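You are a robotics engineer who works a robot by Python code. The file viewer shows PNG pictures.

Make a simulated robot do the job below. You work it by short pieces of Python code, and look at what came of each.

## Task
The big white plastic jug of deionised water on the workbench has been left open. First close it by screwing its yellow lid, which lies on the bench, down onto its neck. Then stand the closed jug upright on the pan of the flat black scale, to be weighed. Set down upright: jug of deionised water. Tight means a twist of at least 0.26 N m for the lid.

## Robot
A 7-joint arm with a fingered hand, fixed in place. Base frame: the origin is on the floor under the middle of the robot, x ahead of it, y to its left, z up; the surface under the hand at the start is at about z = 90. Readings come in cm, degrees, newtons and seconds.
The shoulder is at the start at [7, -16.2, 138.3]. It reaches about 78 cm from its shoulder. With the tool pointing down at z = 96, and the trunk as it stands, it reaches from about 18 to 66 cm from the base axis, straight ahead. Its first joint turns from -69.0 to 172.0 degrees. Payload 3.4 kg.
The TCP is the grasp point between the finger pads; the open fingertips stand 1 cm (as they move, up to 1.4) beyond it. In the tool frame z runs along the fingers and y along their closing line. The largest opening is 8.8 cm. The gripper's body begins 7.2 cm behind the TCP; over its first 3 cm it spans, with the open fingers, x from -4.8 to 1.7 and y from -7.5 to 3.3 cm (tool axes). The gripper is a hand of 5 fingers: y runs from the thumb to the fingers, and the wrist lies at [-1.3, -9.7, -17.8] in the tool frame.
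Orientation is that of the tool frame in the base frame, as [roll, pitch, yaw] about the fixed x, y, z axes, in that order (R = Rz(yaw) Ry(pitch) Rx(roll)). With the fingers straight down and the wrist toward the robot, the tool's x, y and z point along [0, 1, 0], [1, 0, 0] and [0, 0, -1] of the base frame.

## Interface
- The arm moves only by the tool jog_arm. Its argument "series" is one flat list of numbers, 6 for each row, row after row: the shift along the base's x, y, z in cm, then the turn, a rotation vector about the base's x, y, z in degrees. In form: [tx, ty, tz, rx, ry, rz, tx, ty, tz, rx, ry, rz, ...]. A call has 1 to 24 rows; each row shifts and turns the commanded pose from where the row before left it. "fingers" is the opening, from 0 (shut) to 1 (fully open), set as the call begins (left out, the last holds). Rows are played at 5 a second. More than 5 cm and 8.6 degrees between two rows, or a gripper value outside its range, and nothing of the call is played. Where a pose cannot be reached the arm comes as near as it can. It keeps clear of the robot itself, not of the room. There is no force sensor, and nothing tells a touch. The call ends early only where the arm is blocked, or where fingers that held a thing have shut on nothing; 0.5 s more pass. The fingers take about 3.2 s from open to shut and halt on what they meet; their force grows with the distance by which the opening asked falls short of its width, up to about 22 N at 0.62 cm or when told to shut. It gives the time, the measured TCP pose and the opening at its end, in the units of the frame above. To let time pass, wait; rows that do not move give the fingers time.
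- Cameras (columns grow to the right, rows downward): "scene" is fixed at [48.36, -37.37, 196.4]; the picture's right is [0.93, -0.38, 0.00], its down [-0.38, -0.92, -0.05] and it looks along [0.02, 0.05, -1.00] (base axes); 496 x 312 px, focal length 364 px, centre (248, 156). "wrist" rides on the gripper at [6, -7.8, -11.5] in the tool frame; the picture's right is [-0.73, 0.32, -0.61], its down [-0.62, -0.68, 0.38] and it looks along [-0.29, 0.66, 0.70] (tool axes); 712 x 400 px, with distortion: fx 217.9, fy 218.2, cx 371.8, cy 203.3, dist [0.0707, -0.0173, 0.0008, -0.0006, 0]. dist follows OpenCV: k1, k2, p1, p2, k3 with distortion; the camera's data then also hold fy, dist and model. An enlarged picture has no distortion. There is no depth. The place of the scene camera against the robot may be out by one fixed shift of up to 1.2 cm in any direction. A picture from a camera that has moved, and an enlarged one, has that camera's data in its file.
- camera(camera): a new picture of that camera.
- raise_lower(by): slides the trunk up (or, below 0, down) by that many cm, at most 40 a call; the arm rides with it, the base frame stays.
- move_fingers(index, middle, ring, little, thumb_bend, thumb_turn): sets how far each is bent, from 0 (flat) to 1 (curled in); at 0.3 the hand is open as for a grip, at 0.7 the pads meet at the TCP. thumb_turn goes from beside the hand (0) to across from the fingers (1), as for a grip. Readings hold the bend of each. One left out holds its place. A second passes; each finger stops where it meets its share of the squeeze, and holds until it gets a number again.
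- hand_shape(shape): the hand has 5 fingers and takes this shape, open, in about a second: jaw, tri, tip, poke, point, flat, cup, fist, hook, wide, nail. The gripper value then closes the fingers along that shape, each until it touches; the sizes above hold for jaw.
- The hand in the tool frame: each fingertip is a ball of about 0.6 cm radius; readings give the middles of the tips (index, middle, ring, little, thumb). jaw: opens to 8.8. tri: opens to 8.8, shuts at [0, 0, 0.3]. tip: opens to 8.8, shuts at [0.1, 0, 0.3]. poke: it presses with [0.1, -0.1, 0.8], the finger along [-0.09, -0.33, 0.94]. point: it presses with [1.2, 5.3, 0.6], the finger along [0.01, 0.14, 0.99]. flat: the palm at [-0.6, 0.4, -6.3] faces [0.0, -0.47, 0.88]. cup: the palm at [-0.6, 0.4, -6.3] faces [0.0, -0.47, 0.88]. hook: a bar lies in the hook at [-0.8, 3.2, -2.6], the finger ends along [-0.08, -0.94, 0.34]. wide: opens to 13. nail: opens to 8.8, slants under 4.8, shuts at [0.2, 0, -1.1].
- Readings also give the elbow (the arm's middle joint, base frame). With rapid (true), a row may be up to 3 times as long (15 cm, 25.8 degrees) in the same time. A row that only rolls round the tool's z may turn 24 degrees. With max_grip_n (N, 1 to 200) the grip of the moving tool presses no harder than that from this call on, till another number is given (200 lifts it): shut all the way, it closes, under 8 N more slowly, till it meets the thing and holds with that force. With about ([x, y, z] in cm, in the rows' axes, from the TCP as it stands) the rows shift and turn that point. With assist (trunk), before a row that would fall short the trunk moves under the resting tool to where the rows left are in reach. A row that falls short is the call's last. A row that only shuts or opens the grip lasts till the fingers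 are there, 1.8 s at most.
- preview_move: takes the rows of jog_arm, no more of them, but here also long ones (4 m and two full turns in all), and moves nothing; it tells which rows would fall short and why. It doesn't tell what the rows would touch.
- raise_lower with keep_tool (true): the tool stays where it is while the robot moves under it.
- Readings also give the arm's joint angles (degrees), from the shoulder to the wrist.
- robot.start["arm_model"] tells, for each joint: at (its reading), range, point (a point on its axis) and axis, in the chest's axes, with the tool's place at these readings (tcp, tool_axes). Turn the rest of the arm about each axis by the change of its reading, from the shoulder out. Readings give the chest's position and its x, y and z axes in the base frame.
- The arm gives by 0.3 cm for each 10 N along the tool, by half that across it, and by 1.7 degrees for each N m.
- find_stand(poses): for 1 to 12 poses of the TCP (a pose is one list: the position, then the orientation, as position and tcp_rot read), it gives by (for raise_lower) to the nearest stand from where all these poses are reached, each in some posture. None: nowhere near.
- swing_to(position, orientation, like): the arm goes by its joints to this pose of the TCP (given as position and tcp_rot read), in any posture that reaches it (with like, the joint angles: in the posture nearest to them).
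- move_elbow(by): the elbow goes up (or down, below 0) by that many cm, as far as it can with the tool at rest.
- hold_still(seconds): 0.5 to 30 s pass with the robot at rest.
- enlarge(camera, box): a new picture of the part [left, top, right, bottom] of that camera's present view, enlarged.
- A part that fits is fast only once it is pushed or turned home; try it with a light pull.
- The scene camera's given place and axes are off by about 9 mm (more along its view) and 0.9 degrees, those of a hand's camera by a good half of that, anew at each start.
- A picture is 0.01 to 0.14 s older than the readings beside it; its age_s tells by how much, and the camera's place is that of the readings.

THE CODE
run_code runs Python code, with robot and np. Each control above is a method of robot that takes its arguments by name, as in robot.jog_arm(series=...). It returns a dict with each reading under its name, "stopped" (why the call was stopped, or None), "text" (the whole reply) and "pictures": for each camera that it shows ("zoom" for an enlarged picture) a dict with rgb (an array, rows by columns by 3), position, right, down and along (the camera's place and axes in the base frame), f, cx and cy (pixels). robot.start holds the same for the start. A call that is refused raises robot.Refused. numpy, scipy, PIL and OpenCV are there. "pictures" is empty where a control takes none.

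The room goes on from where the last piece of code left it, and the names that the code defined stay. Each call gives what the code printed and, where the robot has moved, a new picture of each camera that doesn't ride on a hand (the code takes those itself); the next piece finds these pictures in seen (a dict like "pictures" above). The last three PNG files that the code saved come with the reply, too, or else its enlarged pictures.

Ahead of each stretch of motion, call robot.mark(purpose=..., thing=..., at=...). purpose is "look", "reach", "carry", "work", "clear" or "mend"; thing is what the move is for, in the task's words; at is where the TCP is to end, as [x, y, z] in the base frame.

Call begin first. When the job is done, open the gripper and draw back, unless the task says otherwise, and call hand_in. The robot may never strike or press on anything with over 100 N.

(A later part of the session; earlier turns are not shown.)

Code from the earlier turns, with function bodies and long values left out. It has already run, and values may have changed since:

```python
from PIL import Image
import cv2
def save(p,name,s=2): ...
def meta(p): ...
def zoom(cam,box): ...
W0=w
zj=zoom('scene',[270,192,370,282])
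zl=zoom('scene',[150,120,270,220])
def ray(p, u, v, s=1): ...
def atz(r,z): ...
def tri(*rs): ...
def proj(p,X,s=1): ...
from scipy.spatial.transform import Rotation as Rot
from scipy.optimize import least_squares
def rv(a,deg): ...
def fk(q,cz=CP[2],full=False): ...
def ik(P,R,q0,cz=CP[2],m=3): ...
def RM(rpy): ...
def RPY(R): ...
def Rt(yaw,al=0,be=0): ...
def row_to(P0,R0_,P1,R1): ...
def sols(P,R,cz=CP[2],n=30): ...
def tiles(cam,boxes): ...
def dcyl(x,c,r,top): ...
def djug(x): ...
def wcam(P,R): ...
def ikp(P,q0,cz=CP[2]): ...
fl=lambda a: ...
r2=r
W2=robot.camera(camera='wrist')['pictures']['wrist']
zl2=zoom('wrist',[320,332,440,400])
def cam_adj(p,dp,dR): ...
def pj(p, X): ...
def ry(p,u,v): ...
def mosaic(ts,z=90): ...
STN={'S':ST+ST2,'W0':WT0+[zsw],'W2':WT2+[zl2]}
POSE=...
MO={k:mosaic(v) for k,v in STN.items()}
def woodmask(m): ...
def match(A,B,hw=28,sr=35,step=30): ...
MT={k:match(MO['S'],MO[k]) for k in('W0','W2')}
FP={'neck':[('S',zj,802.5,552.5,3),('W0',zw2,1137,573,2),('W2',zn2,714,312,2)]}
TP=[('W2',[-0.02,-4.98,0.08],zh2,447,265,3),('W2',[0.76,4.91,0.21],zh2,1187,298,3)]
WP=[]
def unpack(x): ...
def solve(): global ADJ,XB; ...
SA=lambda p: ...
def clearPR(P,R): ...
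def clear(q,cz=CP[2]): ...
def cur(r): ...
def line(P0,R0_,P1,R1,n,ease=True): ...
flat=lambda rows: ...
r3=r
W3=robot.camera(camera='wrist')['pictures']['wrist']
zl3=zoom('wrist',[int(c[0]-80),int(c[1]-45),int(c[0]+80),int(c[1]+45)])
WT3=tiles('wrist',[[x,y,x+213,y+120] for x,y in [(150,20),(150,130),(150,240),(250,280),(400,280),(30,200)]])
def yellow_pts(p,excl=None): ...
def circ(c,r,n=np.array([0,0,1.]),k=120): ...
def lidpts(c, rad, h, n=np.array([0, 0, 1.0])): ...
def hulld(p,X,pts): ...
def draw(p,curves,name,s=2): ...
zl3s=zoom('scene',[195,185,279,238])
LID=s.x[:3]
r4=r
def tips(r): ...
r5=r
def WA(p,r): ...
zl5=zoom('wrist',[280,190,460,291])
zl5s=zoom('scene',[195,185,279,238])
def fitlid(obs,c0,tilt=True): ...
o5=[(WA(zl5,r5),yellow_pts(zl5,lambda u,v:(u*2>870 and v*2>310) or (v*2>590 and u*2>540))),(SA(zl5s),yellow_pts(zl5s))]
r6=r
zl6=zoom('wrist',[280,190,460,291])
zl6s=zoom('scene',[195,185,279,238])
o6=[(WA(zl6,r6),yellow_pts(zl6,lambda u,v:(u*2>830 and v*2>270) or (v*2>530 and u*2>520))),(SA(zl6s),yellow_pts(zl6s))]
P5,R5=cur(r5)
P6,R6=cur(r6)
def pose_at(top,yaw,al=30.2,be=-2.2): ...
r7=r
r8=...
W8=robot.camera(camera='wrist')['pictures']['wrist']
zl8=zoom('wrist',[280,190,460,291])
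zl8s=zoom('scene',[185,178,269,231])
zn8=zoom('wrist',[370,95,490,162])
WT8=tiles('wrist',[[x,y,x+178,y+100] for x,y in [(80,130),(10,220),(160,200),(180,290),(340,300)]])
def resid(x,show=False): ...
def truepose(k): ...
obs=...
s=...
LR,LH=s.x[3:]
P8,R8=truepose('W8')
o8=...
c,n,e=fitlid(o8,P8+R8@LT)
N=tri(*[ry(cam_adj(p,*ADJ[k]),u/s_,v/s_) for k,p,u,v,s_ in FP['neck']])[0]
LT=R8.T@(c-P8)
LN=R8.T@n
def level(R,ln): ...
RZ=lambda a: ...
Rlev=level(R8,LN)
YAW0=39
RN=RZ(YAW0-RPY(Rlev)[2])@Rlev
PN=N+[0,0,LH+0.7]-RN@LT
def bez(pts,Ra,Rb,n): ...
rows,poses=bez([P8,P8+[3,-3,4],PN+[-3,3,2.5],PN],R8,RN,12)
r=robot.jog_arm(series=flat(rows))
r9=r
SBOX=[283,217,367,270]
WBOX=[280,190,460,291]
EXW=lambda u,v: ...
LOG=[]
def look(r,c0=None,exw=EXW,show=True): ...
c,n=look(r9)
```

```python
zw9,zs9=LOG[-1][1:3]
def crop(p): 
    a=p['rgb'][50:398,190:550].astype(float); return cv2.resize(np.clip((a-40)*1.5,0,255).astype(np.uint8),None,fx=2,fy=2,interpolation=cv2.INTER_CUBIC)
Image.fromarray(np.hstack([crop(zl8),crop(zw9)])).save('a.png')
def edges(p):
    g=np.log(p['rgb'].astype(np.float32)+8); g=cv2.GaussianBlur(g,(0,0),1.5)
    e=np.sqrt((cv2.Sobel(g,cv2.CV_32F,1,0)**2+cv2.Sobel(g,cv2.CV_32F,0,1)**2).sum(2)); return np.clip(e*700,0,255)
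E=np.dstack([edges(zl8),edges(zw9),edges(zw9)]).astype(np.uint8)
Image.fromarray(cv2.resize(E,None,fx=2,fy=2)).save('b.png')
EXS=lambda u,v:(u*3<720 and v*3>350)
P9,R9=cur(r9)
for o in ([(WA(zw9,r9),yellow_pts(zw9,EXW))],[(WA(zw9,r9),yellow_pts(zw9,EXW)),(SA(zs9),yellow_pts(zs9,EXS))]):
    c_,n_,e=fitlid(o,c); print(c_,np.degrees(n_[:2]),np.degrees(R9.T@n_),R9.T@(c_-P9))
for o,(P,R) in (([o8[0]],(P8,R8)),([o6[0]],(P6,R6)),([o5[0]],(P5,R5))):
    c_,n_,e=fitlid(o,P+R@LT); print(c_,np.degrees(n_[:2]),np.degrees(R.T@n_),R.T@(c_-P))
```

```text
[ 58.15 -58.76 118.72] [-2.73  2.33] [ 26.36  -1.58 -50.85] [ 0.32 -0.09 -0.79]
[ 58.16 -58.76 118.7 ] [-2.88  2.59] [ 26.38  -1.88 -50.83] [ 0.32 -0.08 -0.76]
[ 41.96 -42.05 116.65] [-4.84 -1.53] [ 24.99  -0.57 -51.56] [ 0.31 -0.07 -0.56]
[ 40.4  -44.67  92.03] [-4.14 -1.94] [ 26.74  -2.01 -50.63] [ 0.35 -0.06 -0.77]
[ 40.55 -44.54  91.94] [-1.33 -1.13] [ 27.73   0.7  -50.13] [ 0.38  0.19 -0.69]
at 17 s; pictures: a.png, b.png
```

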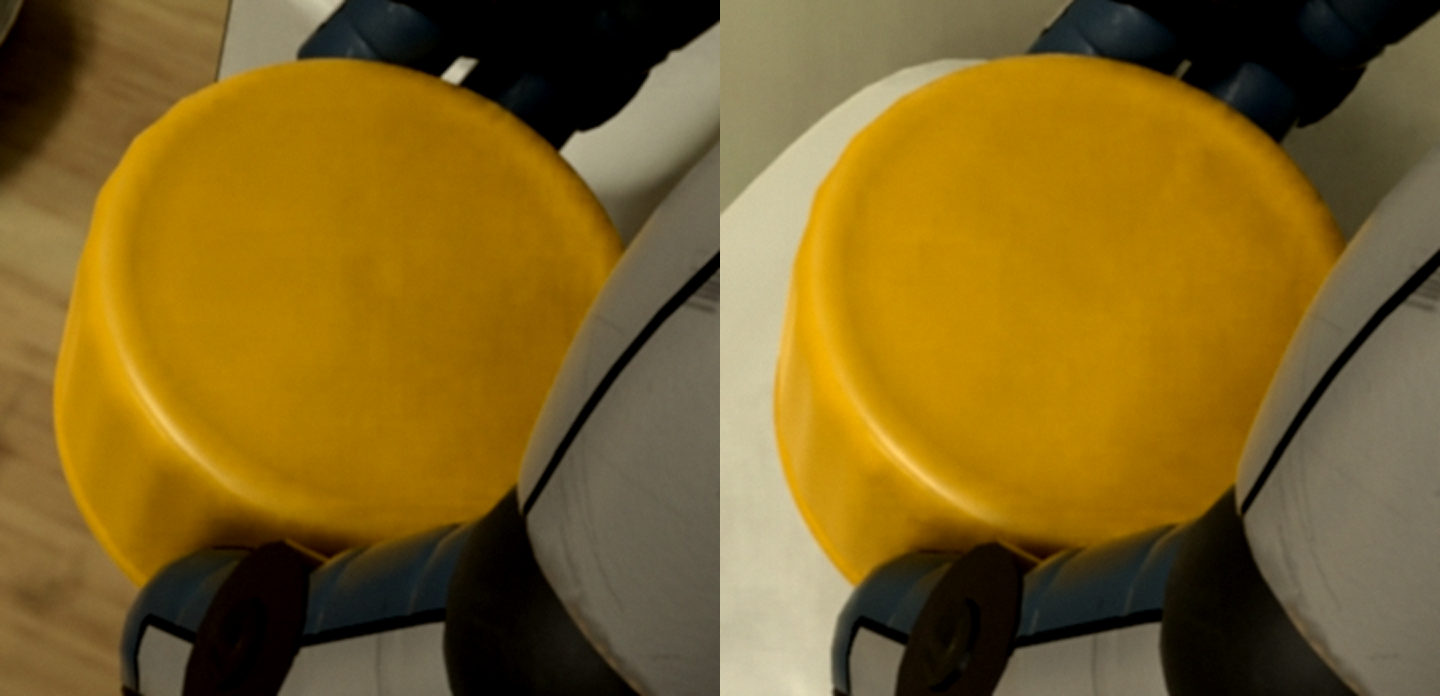

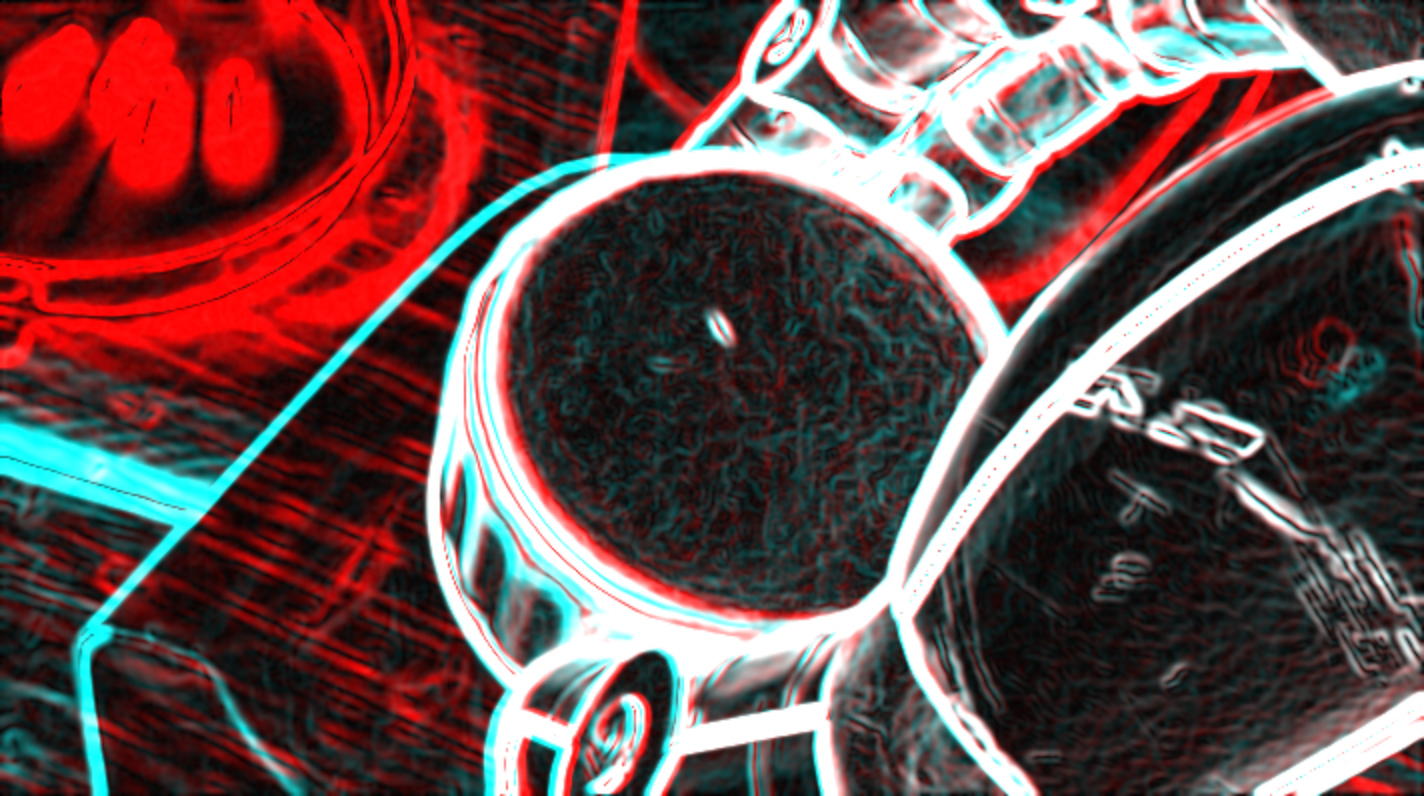

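```python
zj9=zoom('scene',[270,192,370,282])
def overlay(p,q,name,s=3,g=350):
    def ed(p):
        a=np.log(p['rgb'].astype(np.float32)+8); a=cv2.resize(a,None,fx=s,fy=s,interpolation=cv2.INTER_CUBIC); a=cv2.GaussianBlur(a,(0,0),1.5)
        return np.clip(np.sqrt((cv2.Sobel(a,cv2.CV_32F,1,0)**2+cv2.Sobel(a,cv2.CV_32F,0,1)**2).sum(2))*g,0,255)
    Image.fromarray(np.dstack([ed(p),ed(q),ed(q)]).astype(np.uint8)).save(name)
overlay(zj,zj9,'a.png')
for rr in (robot.start,r2,r3,r4,r5,r6,r7,r8,r9):
    q=np.array(rr['joint angles']); P,R,pts=fk(q,full=True)
    com=(0.5*(pts[1]+pts[3])*3+0.5*(pts[3]+pts[5])*2.5+(pts[5]*0.7+P*0.3)*2)/7.5
    print(com[:2],np.array(rr['chest axes'])[2][:2]*1e4,rr['chest position'],'meas-fk',np.array(rr['position'])-P,np.degrees(Rot.from_matrix(RM(rr['tcp_rot'])@R.T).as_rotvec()))
rc=robot.camera(camera='wrist'); save(rc['pictures']['wrist'],'b.png',2); print(rc['text'])
```

```text
[ 31.23 -23.85] [  8. -18.] [0.1, -0.26, 138.35] meas-fk [ 0.16 -0.2  -0.07] [0.15 0.02 0.11]
[ 17.89 -39.59] [ -1. -26.] [0.02, -0.3, 138.35] meas-fk [-0.03 -0.42 -0.31] [ 0.15  0.07 -0.03]
[ 20.8  -42.31] [  1. -27.] [0.05, -0.31, 138.35] meas-fk [-0.01 -0.25 -0.14] [0.22 0.17 0.04]
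[ 21.46 -41.59] [  3. -26.] [0.07, -0.31, 138.35] meas-fk [ 0.03 -0.41 -0.15] [ 0.14  0.13 -0.05]
[ 21.63 -41.29] [ -2. -24.] [0.01, -0.28, 138.36] meas-fk [-0.03 -0.25 -0.28] [ 0.13  0.07 -0.13]
[ 21.63 -41.29] [  2. -25.] [0.06, -0.29, 138.35] meas-fk [ 0.08 -0.35 -0.23] [ 0.13  0.07 -0.03]
[ 20.34 -42.14] [  1. -27.] [0.04, -0.31, 138.35] meas-fk [ 0.05 -0.32 -0.27] [ 0.1   0.05 -0.23]
[ 15.75 -38.63] [ -2. -26.] [-0.0, -0.29, 138.35] meas-fk [-0.04 -0.42 -0.2 ] [ 0.15 -0.02 -0.08]
[ 29.99 -43.68] [ -5. -14.] [-0.05, -0.21, 138.29] meas-fk [-0.09 -0.08 -0.12] [ 0.16 -0.02 -0.03]
taken
at 17 s; pictures: a.png, b.png
```

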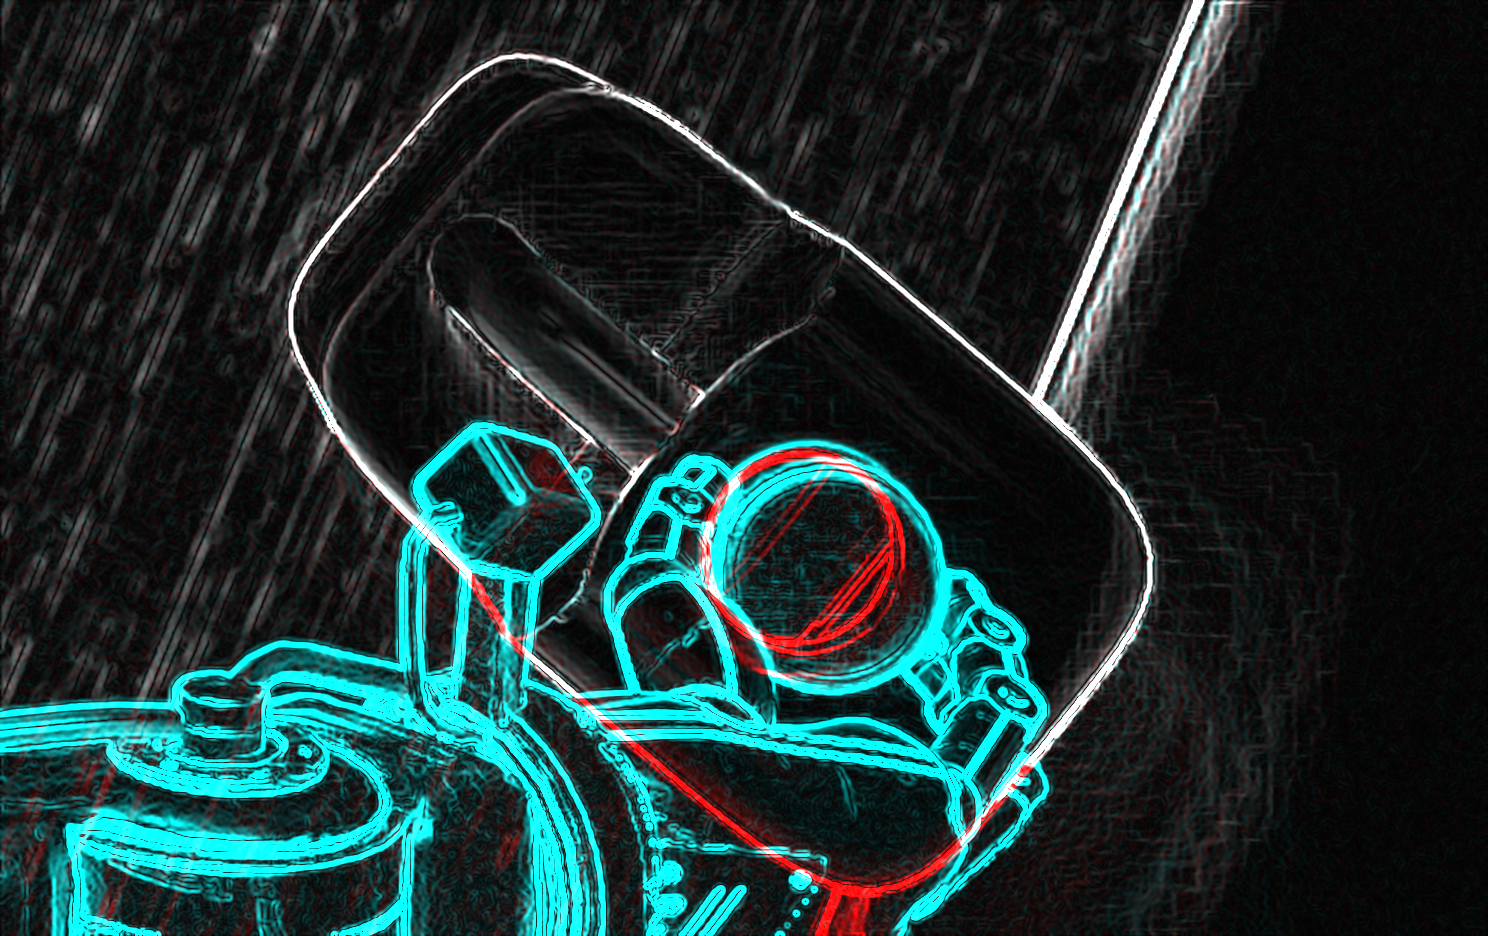

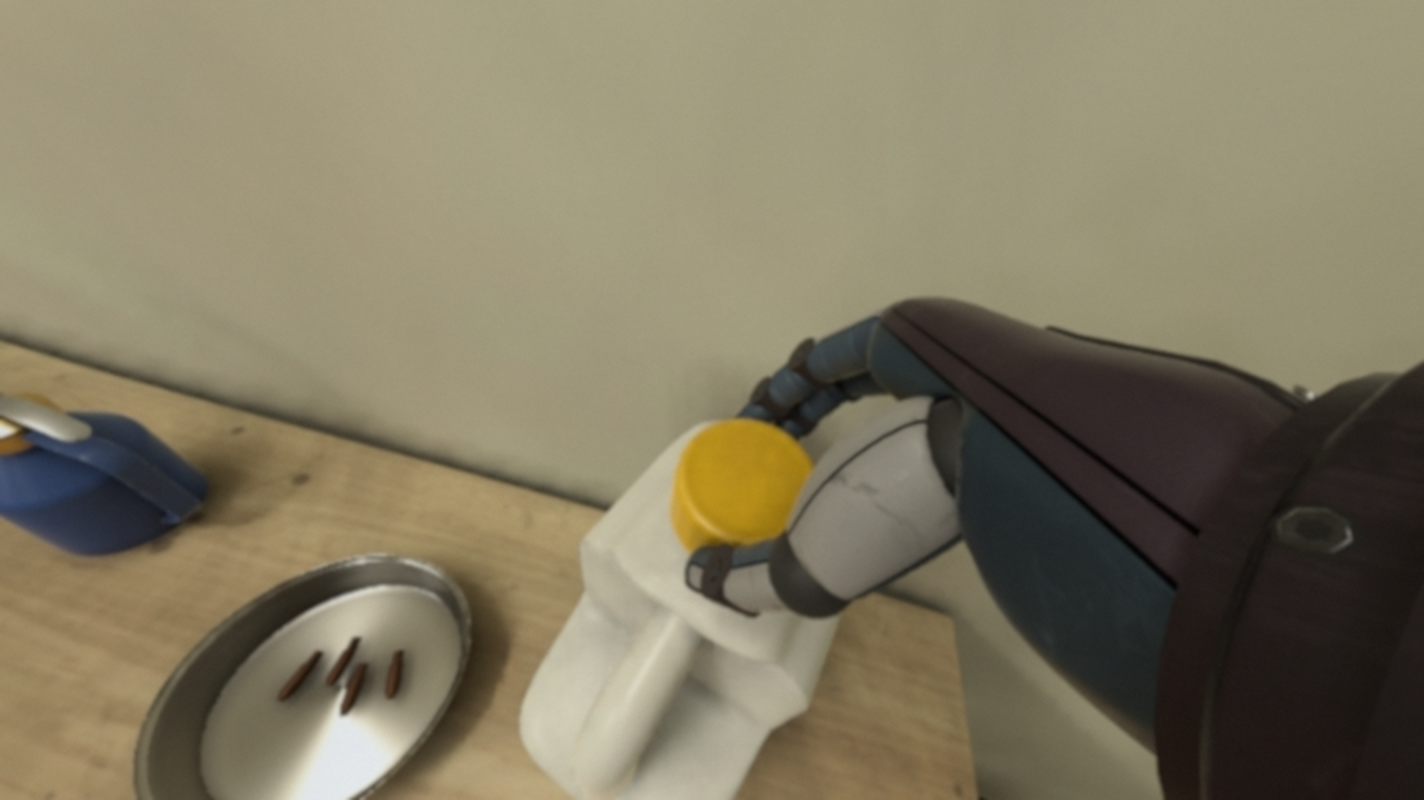

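```python
def rel(p,r):
    P,R=cur(r); return R.T@(p['position']-P), R.T@np.array([p['right'],p['down'],p['along']]).T
np.set_printoptions(precision=3)
for p,rr in ((W0,robot.start),(W2,r2),(zl2,r2),(W3,r3),(WT3[-1],r3),(zl5,r5),(zl6,r6),(W8,r8),(zl8,r8),(zw9,r9),(rc['pictures']['wrist'],r9)):
    print(rel(p,rr)[0],p['position'])
print({k:v for k,v in rc.items() if k!='pictures'})
```

```text
[  6.11   -7.8   -11.339] [ 45.04  -8.83 141.38]
[  6.262  -7.833 -11.479] [ 35.82 -37.52 122.65]
[  6.262  -7.833 -11.479] [ 35.82 -37.52 122.65]
[  6.014  -7.806 -11.395] [ 32.21 -44.57 109.23]
[  6.014  -7.806 -11.395] [ 32.21 -44.57 109.23]
[  6.093  -7.875 -11.505] [ 32.08 -44.11 103.88]
[  6.159  -7.845 -11.442] [ 32.23 -44.14 103.91]
[  6.148  -7.895 -11.358] [ 35.67 -36.66 128.59]
[  6.148  -7.895 -11.358] [ 35.67 -36.66 128.59]
[  6.08   -7.83  -11.426] [ 53.2  -52.29 130.55]
[  6.08   -7.83  -11.426] [ 53.2  -52.29 130.55]
{'stopped': None, 'text': 'taken', 'taken': ''}
at 17 s; pictures: none, as the robot has not moved
```

```python
r=robot.hold_still(seconds=1.0); print(r['text']); r10=r
c,n=look(r10)
print(LOG[-1][1]['position'])
overlay(zs9,LOG[-1][2],'c.png')
```

```text
t: 17.8
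position: [58.3, -58.81, 117.88]
tcp_rot: [177.8, -28.0, 38.9]
gripper_width: 4.0
shape: tri
bend: [0.53, 0.53, 1.0, 1.0, 0.52, 1.0]
fingertips: [[0.69, 2.45, 0.26], [-0.68, 2.47, 0.24], [-2.12, -0.32, -5.59], [-3.05, -0.46, -5.91], [0.05, -2.88, 0.24]]
joint angles: [79.8, 65.4, -86.2, 41.2, -84.7, 36.4, -145.4]
elbow: [22.17, -43.08, 135.67]
trunk travel left (down, up): [-86.9, 7.1]
chest position: [-0.04, -0.23, 138.28]
chest axes: [[1.0, 0.0, 0.0005], [0.0, 1.0, 0.0015], [-0.0005, -0.0015, 1.0]]
lid top [ 58.138 -58.756 118.61 ] tilt [-5.587  4.299] bottom [ 58.357 -58.925 116.382] err 0.017 in tool [ 0.262 -0.117 -0.693] N [ 58.309 -58.95  115.418]
[ 53.21 -52.29 130.55]
at 18 s; pictures: scene, a.png, b.png, c.png
```

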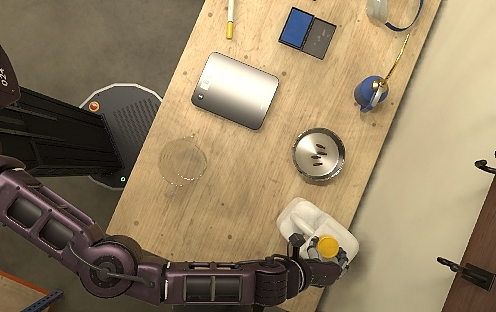

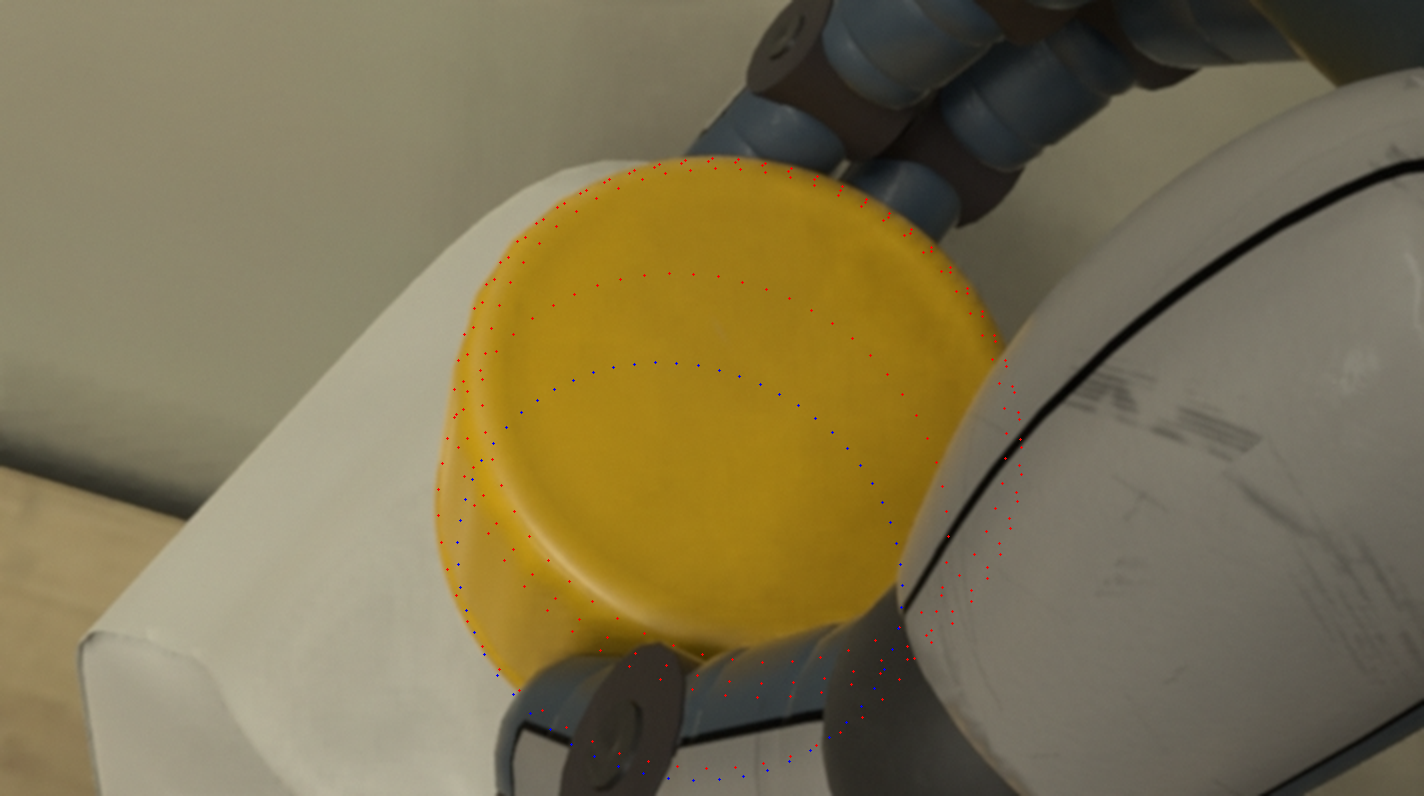

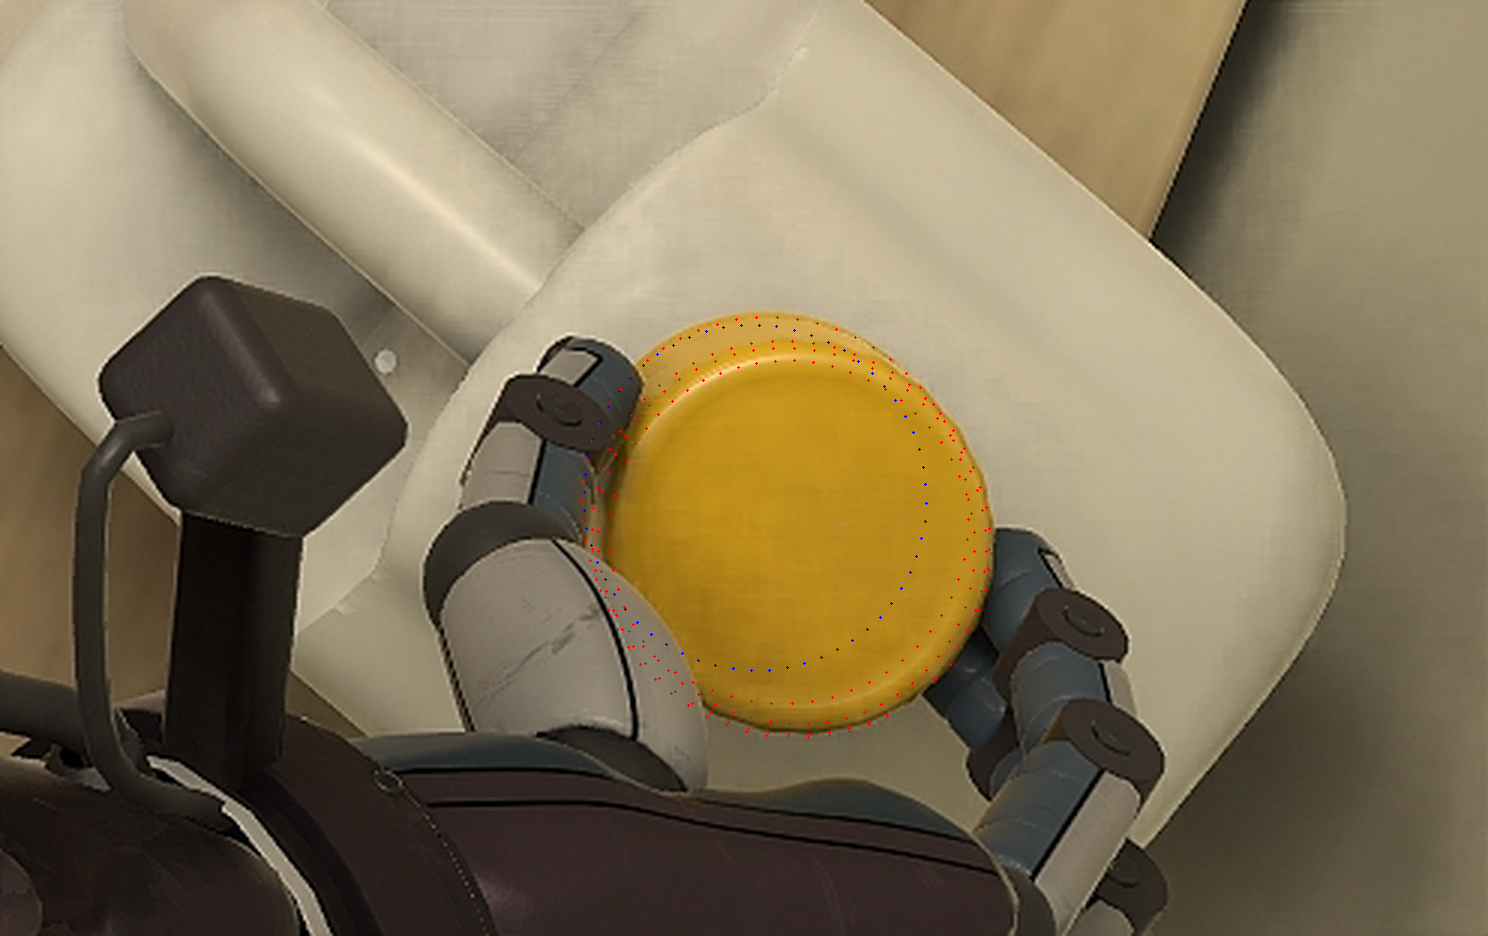

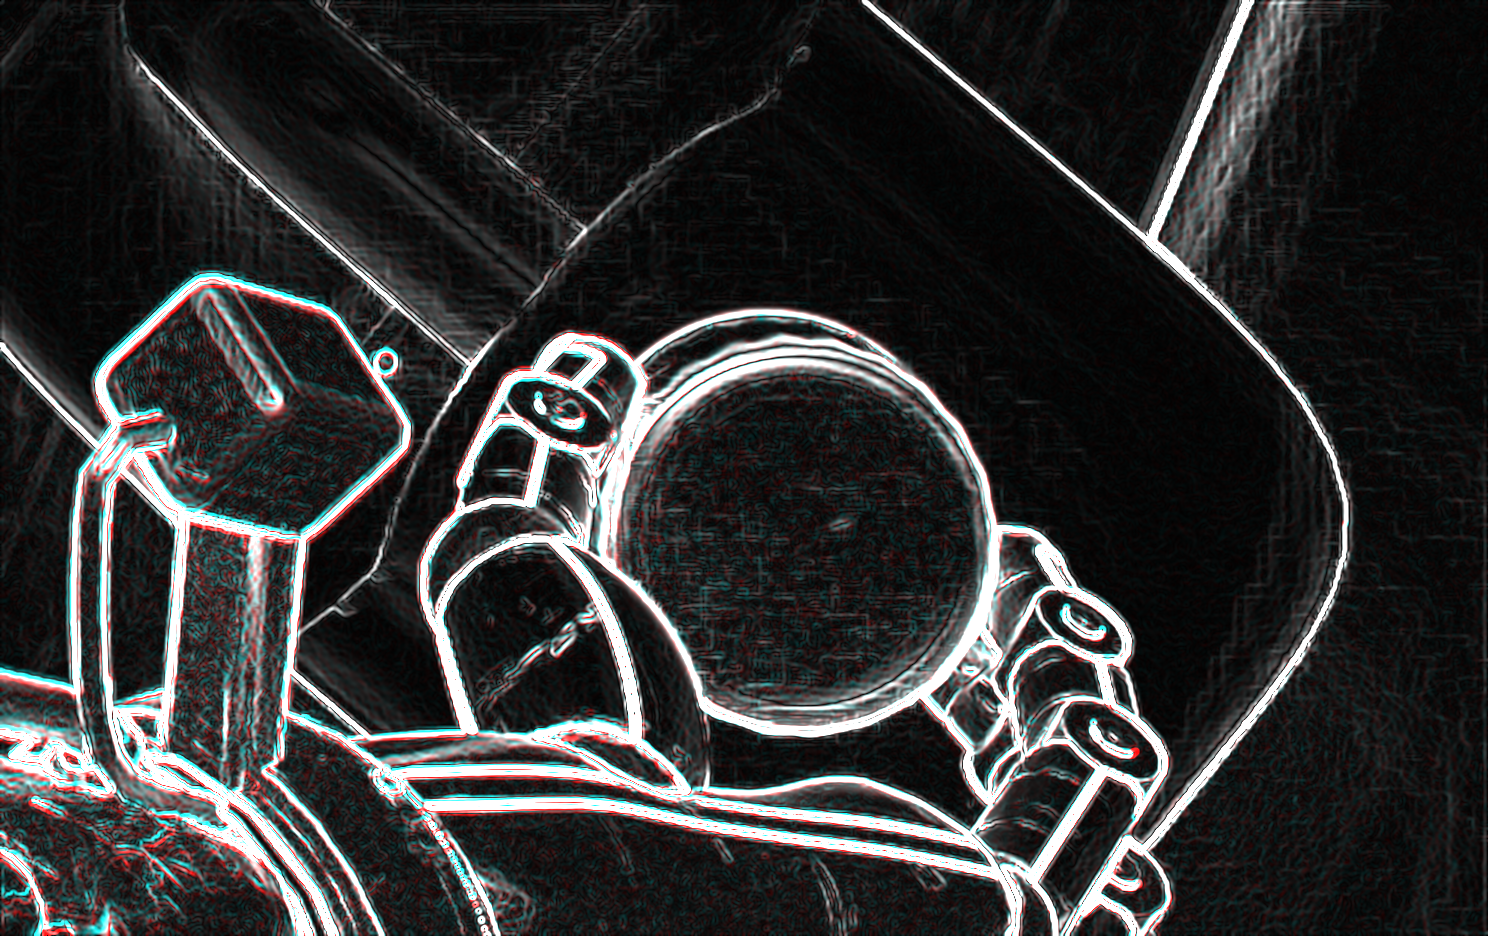

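```python
from scipy.ndimage import map_coordinates
def edgefit(obs,c0,n0=np.array([0,0,1.]),H=None,iters=6,fixtilt=False):
    # outline of the lid (sub-pixel, by colour) in several pictures
    H=H or LH; out=[]
    for p,ex in obs:
        a=cv2.GaussianBlur(p['rgb'].astype(np.float32),(0,0),0.7); y=(a[...,0]-a[...,2])
        cs=yellow_pts(p,ex); m=pj(p,c0-n0)[0][0]; q=[]
        for x in cs:
            d=(x-m)/np.linalg.norm(x-m); t=np.arange(-3,4.01,.25); pr=map_coordinates(y,[x[1]-.5+t*d[1],x[0]-.5+t*d[0]],order=3)
            g=-np.gradient(pr); q.append(x+d*t[g.argmax()])
        out.append((p,np.array(q)))
    return out
# lid size from the earlier, lying views
o=edgefit([(SA(zl3s),None),(cam_adj(zl2,*ADJ['W2']),None),(cam_adj(zl3,*ADJ['W3']),lambda u,v:(u*2-540)*0.66+(v*2-600)*0.75>-25)],np.array([40.42,-44.55,92.08]))
def lidpts2(c,x,n=np.array([0,0,1.])):
    return np.vstack([circ(c,x[0]-0.2,n),circ(c-0.06*n,x[0]-0.06,n),circ(c-0.2*n,x[0],n),circ(c-x[2]*n,x[1],n)])
s=least_squares(lambda x:np.concatenate([hulld(p,lidpts2(x[:3],x[3:]),c) for p,c in o]+[[(x[2]-x[5]-89.97)]]),np.r_[40.42,-44.55,92.08,2.33,2.33,2.1],loss='soft_l1',f_scale=0.02); print(s.x,np.abs(s.fun).mean()); LS=s.x[3:]
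def fit2(o,c0,fix=False):
    def f(x):
        n=np.array([x[3],x[4],1.]); n/=np.linalg.norm(n)
        return np.concatenate([hulld(p,lidpts2(x[:3],LS,n),c) for p,c in o]+[x[3:5]*(100 if fix else 0.01)])
    s=least_squares(f,np.r_[c0,0,0],loss='soft_l1',f_scale=0.03); s=least_squares(f,s.x,loss='cauchy',f_scale=0.02)
    n=np.array([s.x[3],s.x[4],1.]); n/=np.linalg.norm(n); return s.x[:3],n,np.median(np.abs(s.fun))
def rep(c,n,e): print('top',c,'tilt',np.degrees(n[:2]),'bottom',c-LS[2]*n,round(e,3))
rep(*fit2(edgefit([(WA(zl5,r5),lambda u,v:(u*2>870 and v*2>310) or (v*2>590 and u*2>540)),(SA(zl5s),None)],np.array([40.6,-44.5,92])),np.array([40.6,-44.5,92])))
rep(*fit2(edgefit([(WA(zl6,r6),EXW),(SA(zl6s),None)],np.array([40.4,-44.6,92])),np.array([40.4,-44.6,92])))
rep(*fit2(edgefit([(cam_adj(zl8,*ADJ['W8']),EXW),(SA(zl8s),None)],P8+R8@LT),P8+R8@LT))
for i in (-2,-1):
    rr,a,b=LOG[i][:3]; o=edgefit([(WA(a,rr),EXW),(SA(b),EXS)],c); rep(*fit2(o,c)); rep(*fit2(o,c,True))
c,n,e=fit2(o,c)
draw(o[0][0],[(lidpts2(c,LS,n),(255,0,0))],'a.png'); draw(o[1][0],[(lidpts2(c,LS,n),(255,0,0))],'b.png',3)
draw(SA(zj),[(circ(N,2.14),(255,0,0))],'c.png',3)
```

```text
[ 40.423 -44.541  92.177   2.306   2.36    2.203] 0.01210746156413261
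top [ 40.705 -44.454  92.02 ] tilt [ 1.925 -0.116] bottom [ 40.631 -44.45   89.819] 0.01
top [ 40.489 -44.559  92.136] tilt [-1.855  0.141] bottom [ 40.56  -44.564  89.934] 0.01
top [ 41.972 -42.012 116.816] tilt [-1.815 -1.013] bottom [ 42.041 -41.973 114.614] 0.009
top [ 58.227 -58.731 118.713] tilt [-2.759  3.374] bottom [ 58.333 -58.861 116.517] 0.011
top [ 58.23  -58.78  118.839] tilt [-0.     0.001] bottom [ 58.23  -58.78  116.636] 0.015
top [ 58.212 -58.731 118.696] tilt [-3.127  4.16 ] bottom [ 58.333 -58.891 116.502] 0.011
top [ 58.212 -58.794 118.845] tilt [-0.     0.001] bottom [ 58.212 -58.794 116.642] 0.016
at 18 s; pictures: a.png, b.png, c.png
```

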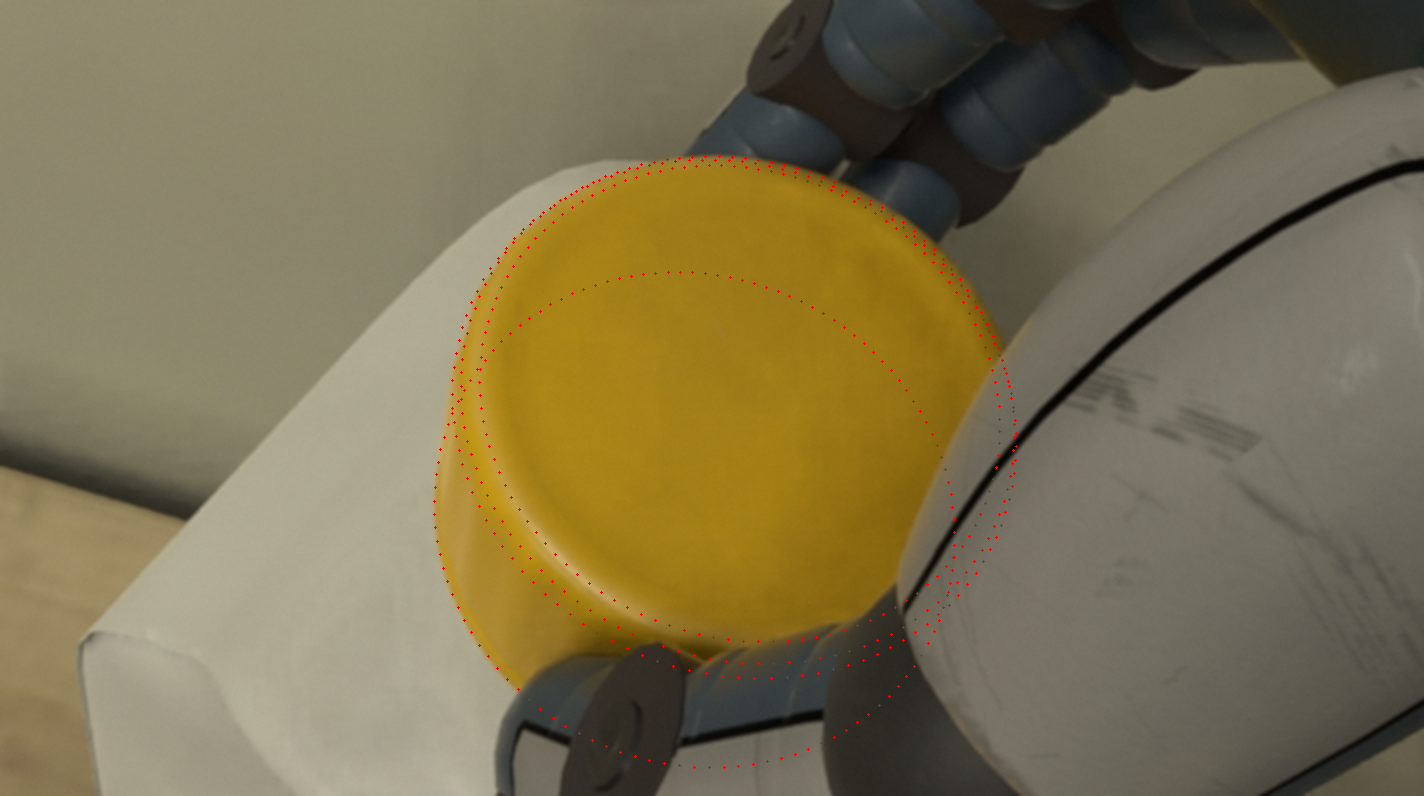

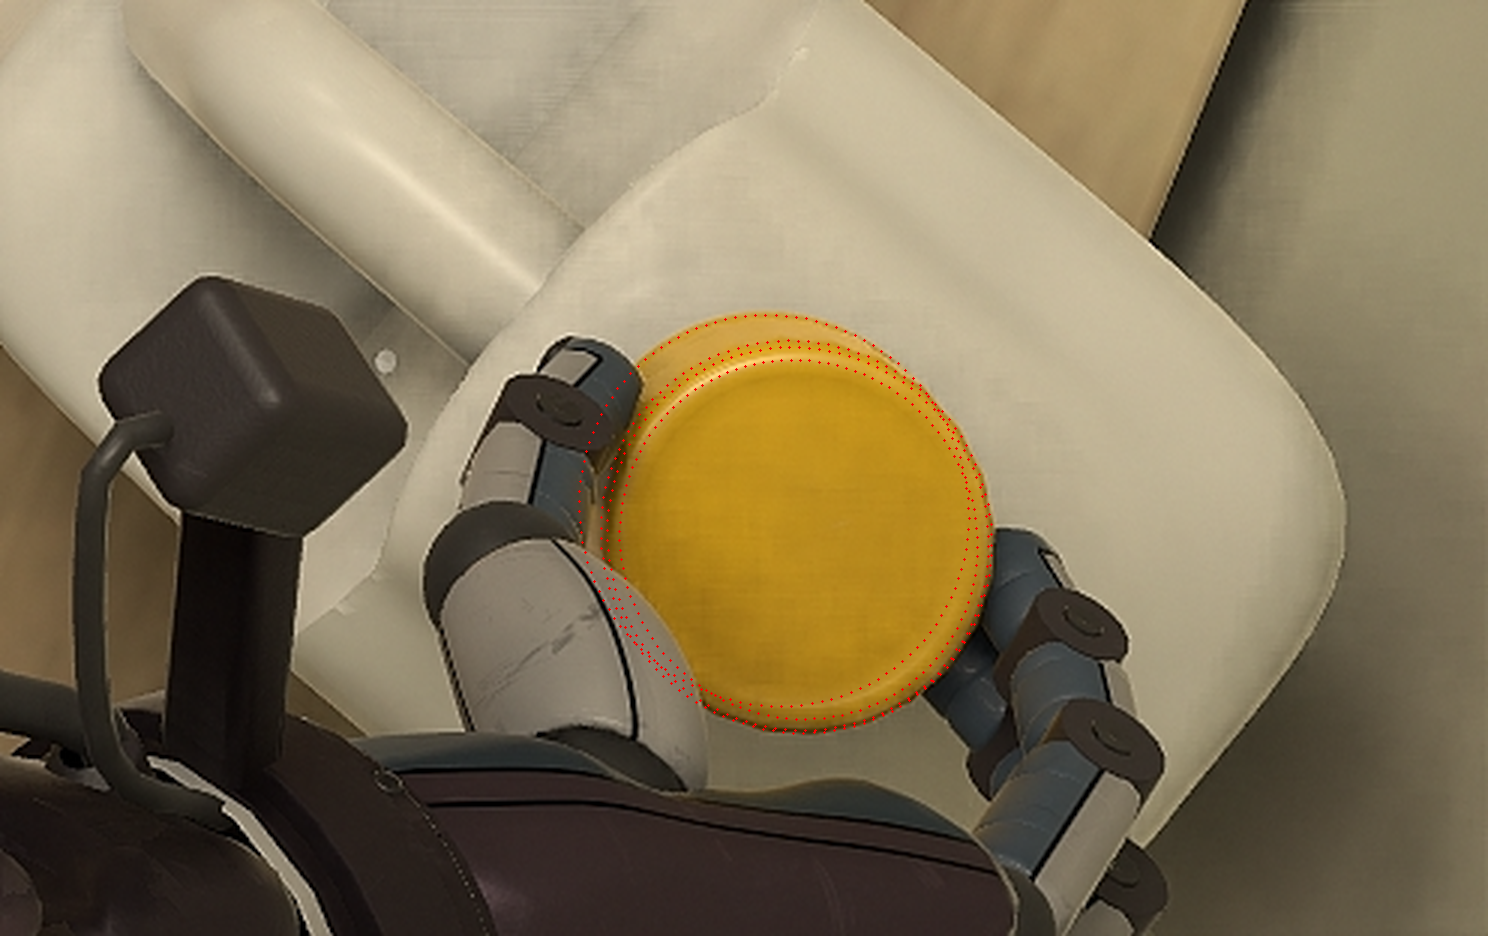

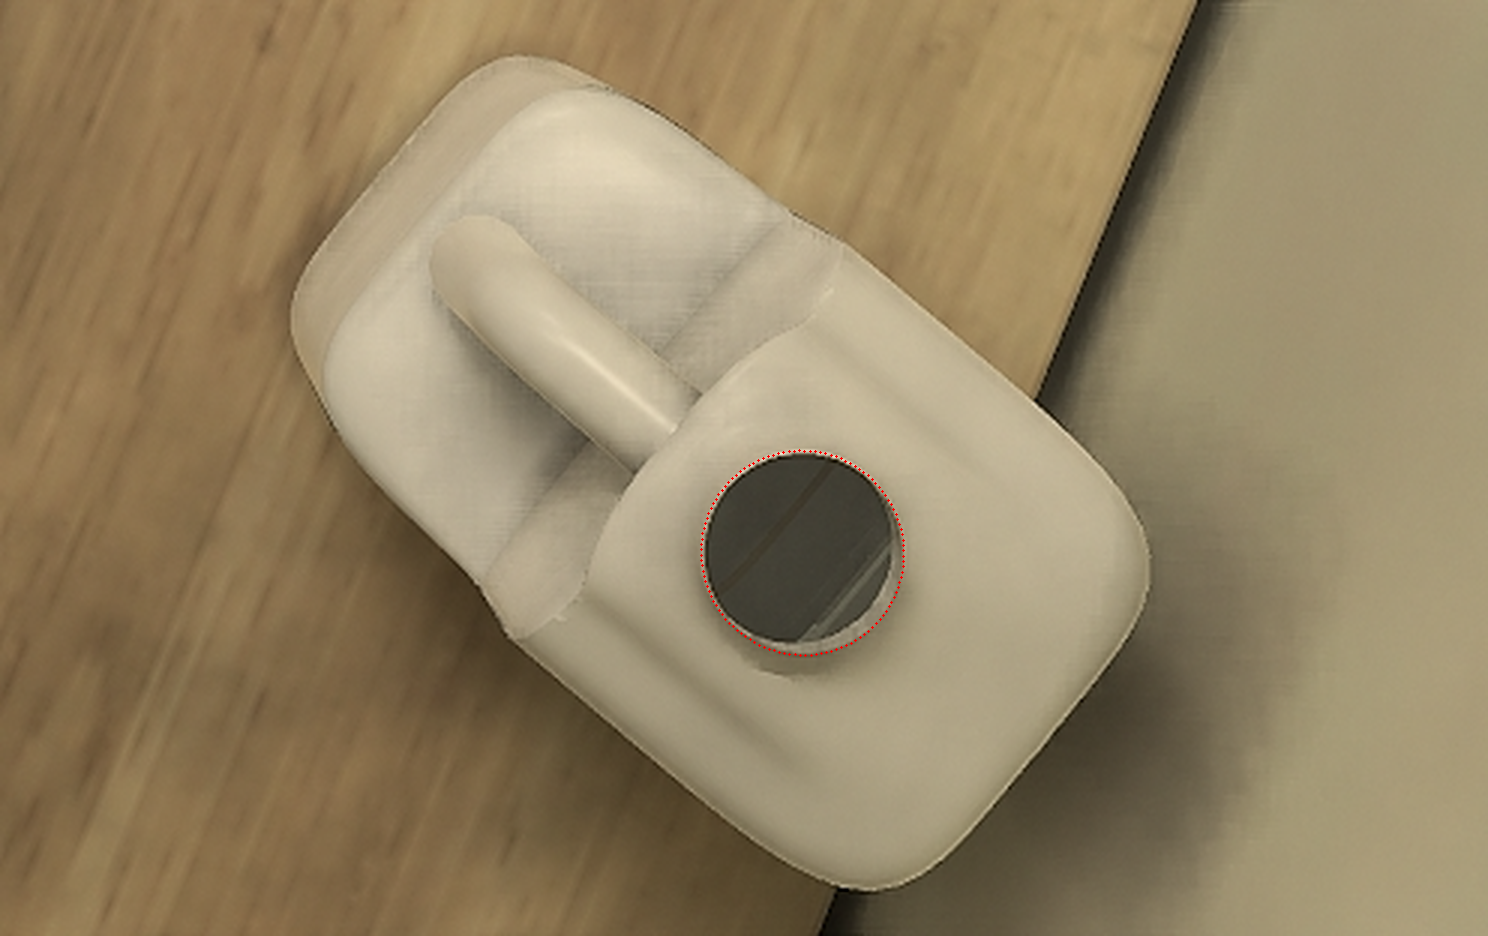

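```python
def look(r,c0=None,show=True,exs=None):
    zw_=zoom('wrist',WBOX); zs_=zoom('scene',SBOX); P,R=cur(r); c0=P+R@LT if c0 is None else c0
    print('t',r['t'],'P',P,'rpy',r['tcp_rot'],'w',r['gripper_width'],'chest',np.array(r['chest axes'])[2][:2]*1e4,r['chest position'],'q',r['joint angles'],r['stopped'])
    print('tips',[r['fingertips'][i] for i in (0,1,4)])
    o=edgefit([(WA(zw_,r),EXW)],c0); c,n,e=fit2(o,c0); rep(c,n,e)
    c1,n1,e1=fit2(o,c0,True); rep(c1,n1,e1); print('in tool',R.T@(c1-P))
    if show:
        cv=[(lidpts2(c,LS,n)[::3],(255,0,0)),(circ(N,2.13,k=40),(0,0,255))]
        draw(o[0][0],cv,'a.png'); draw(SA(zs_),cv,'b.png',3)
        overlay(zj,zoom('scene',[270,192,370,282]),'c.png',2,200)
    LOG.append((r,zw_,zs_,c,n))
    return c,n
def turn_rows(a,dz=0,n=None,dxy=(0,0)):
    n=n or int(np.ceil(abs(a)/7.5))+1
    w=np.ones(n); w[0]=w[-1]=0.6; w/=w.sum()
    return [[dxy[0]*x,dxy[1]*x,dz*x,0,0,a*x] for x in w]
rows=turn_rows(-68)
pv=robot.preview_move(series=flat(rows))['text']; print(pv[:200])
if pv.startswith('every'):
    robot.mark(purpose='work',thing='yellow lid',at=[58.3,-58.9,117.7])
    r=robot.jog_arm(series=flat(rows)); r11=r
    c,n=look(r)
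```

```text
every row is in reach
fingertips at the last pose, as now bent (base frame): [[57.7, -61.4, 117.8], [56.6, -60.9, 117.1], [54.7, -56.4, 121.5], [53.8, -55.7, 121.4], [59.8, -56.5, 117.3]]
t 21.1 P [ 58.32 -59.07 117.47] rpy [178.3, -27.8, -29.1] w 3.97 chest [ 10. -24.] [0.11, -0.39, 138.4] q [86.2, 44.9, -100.5, 30.5, -126.9, 72.3, -54.4] None
tips [[0.71, 2.55, 0.35], [-0.7, 2.61, 0.31], [0.02, -2.9, 0.27]]
top [ 58.304 -58.938 118.414] tilt [1.474 0.548] bottom [ 58.247 -58.959 116.212] 0.006
top [ 58.267 -58.949 118.428] tilt [ 0.001 -0.   ] bottom [ 58.267 -58.949 116.225] 0.005
in tool [ 0.353 -0.053 -0.899]
at 21 s; pictures: scene, a.png, b.png, c.png
```

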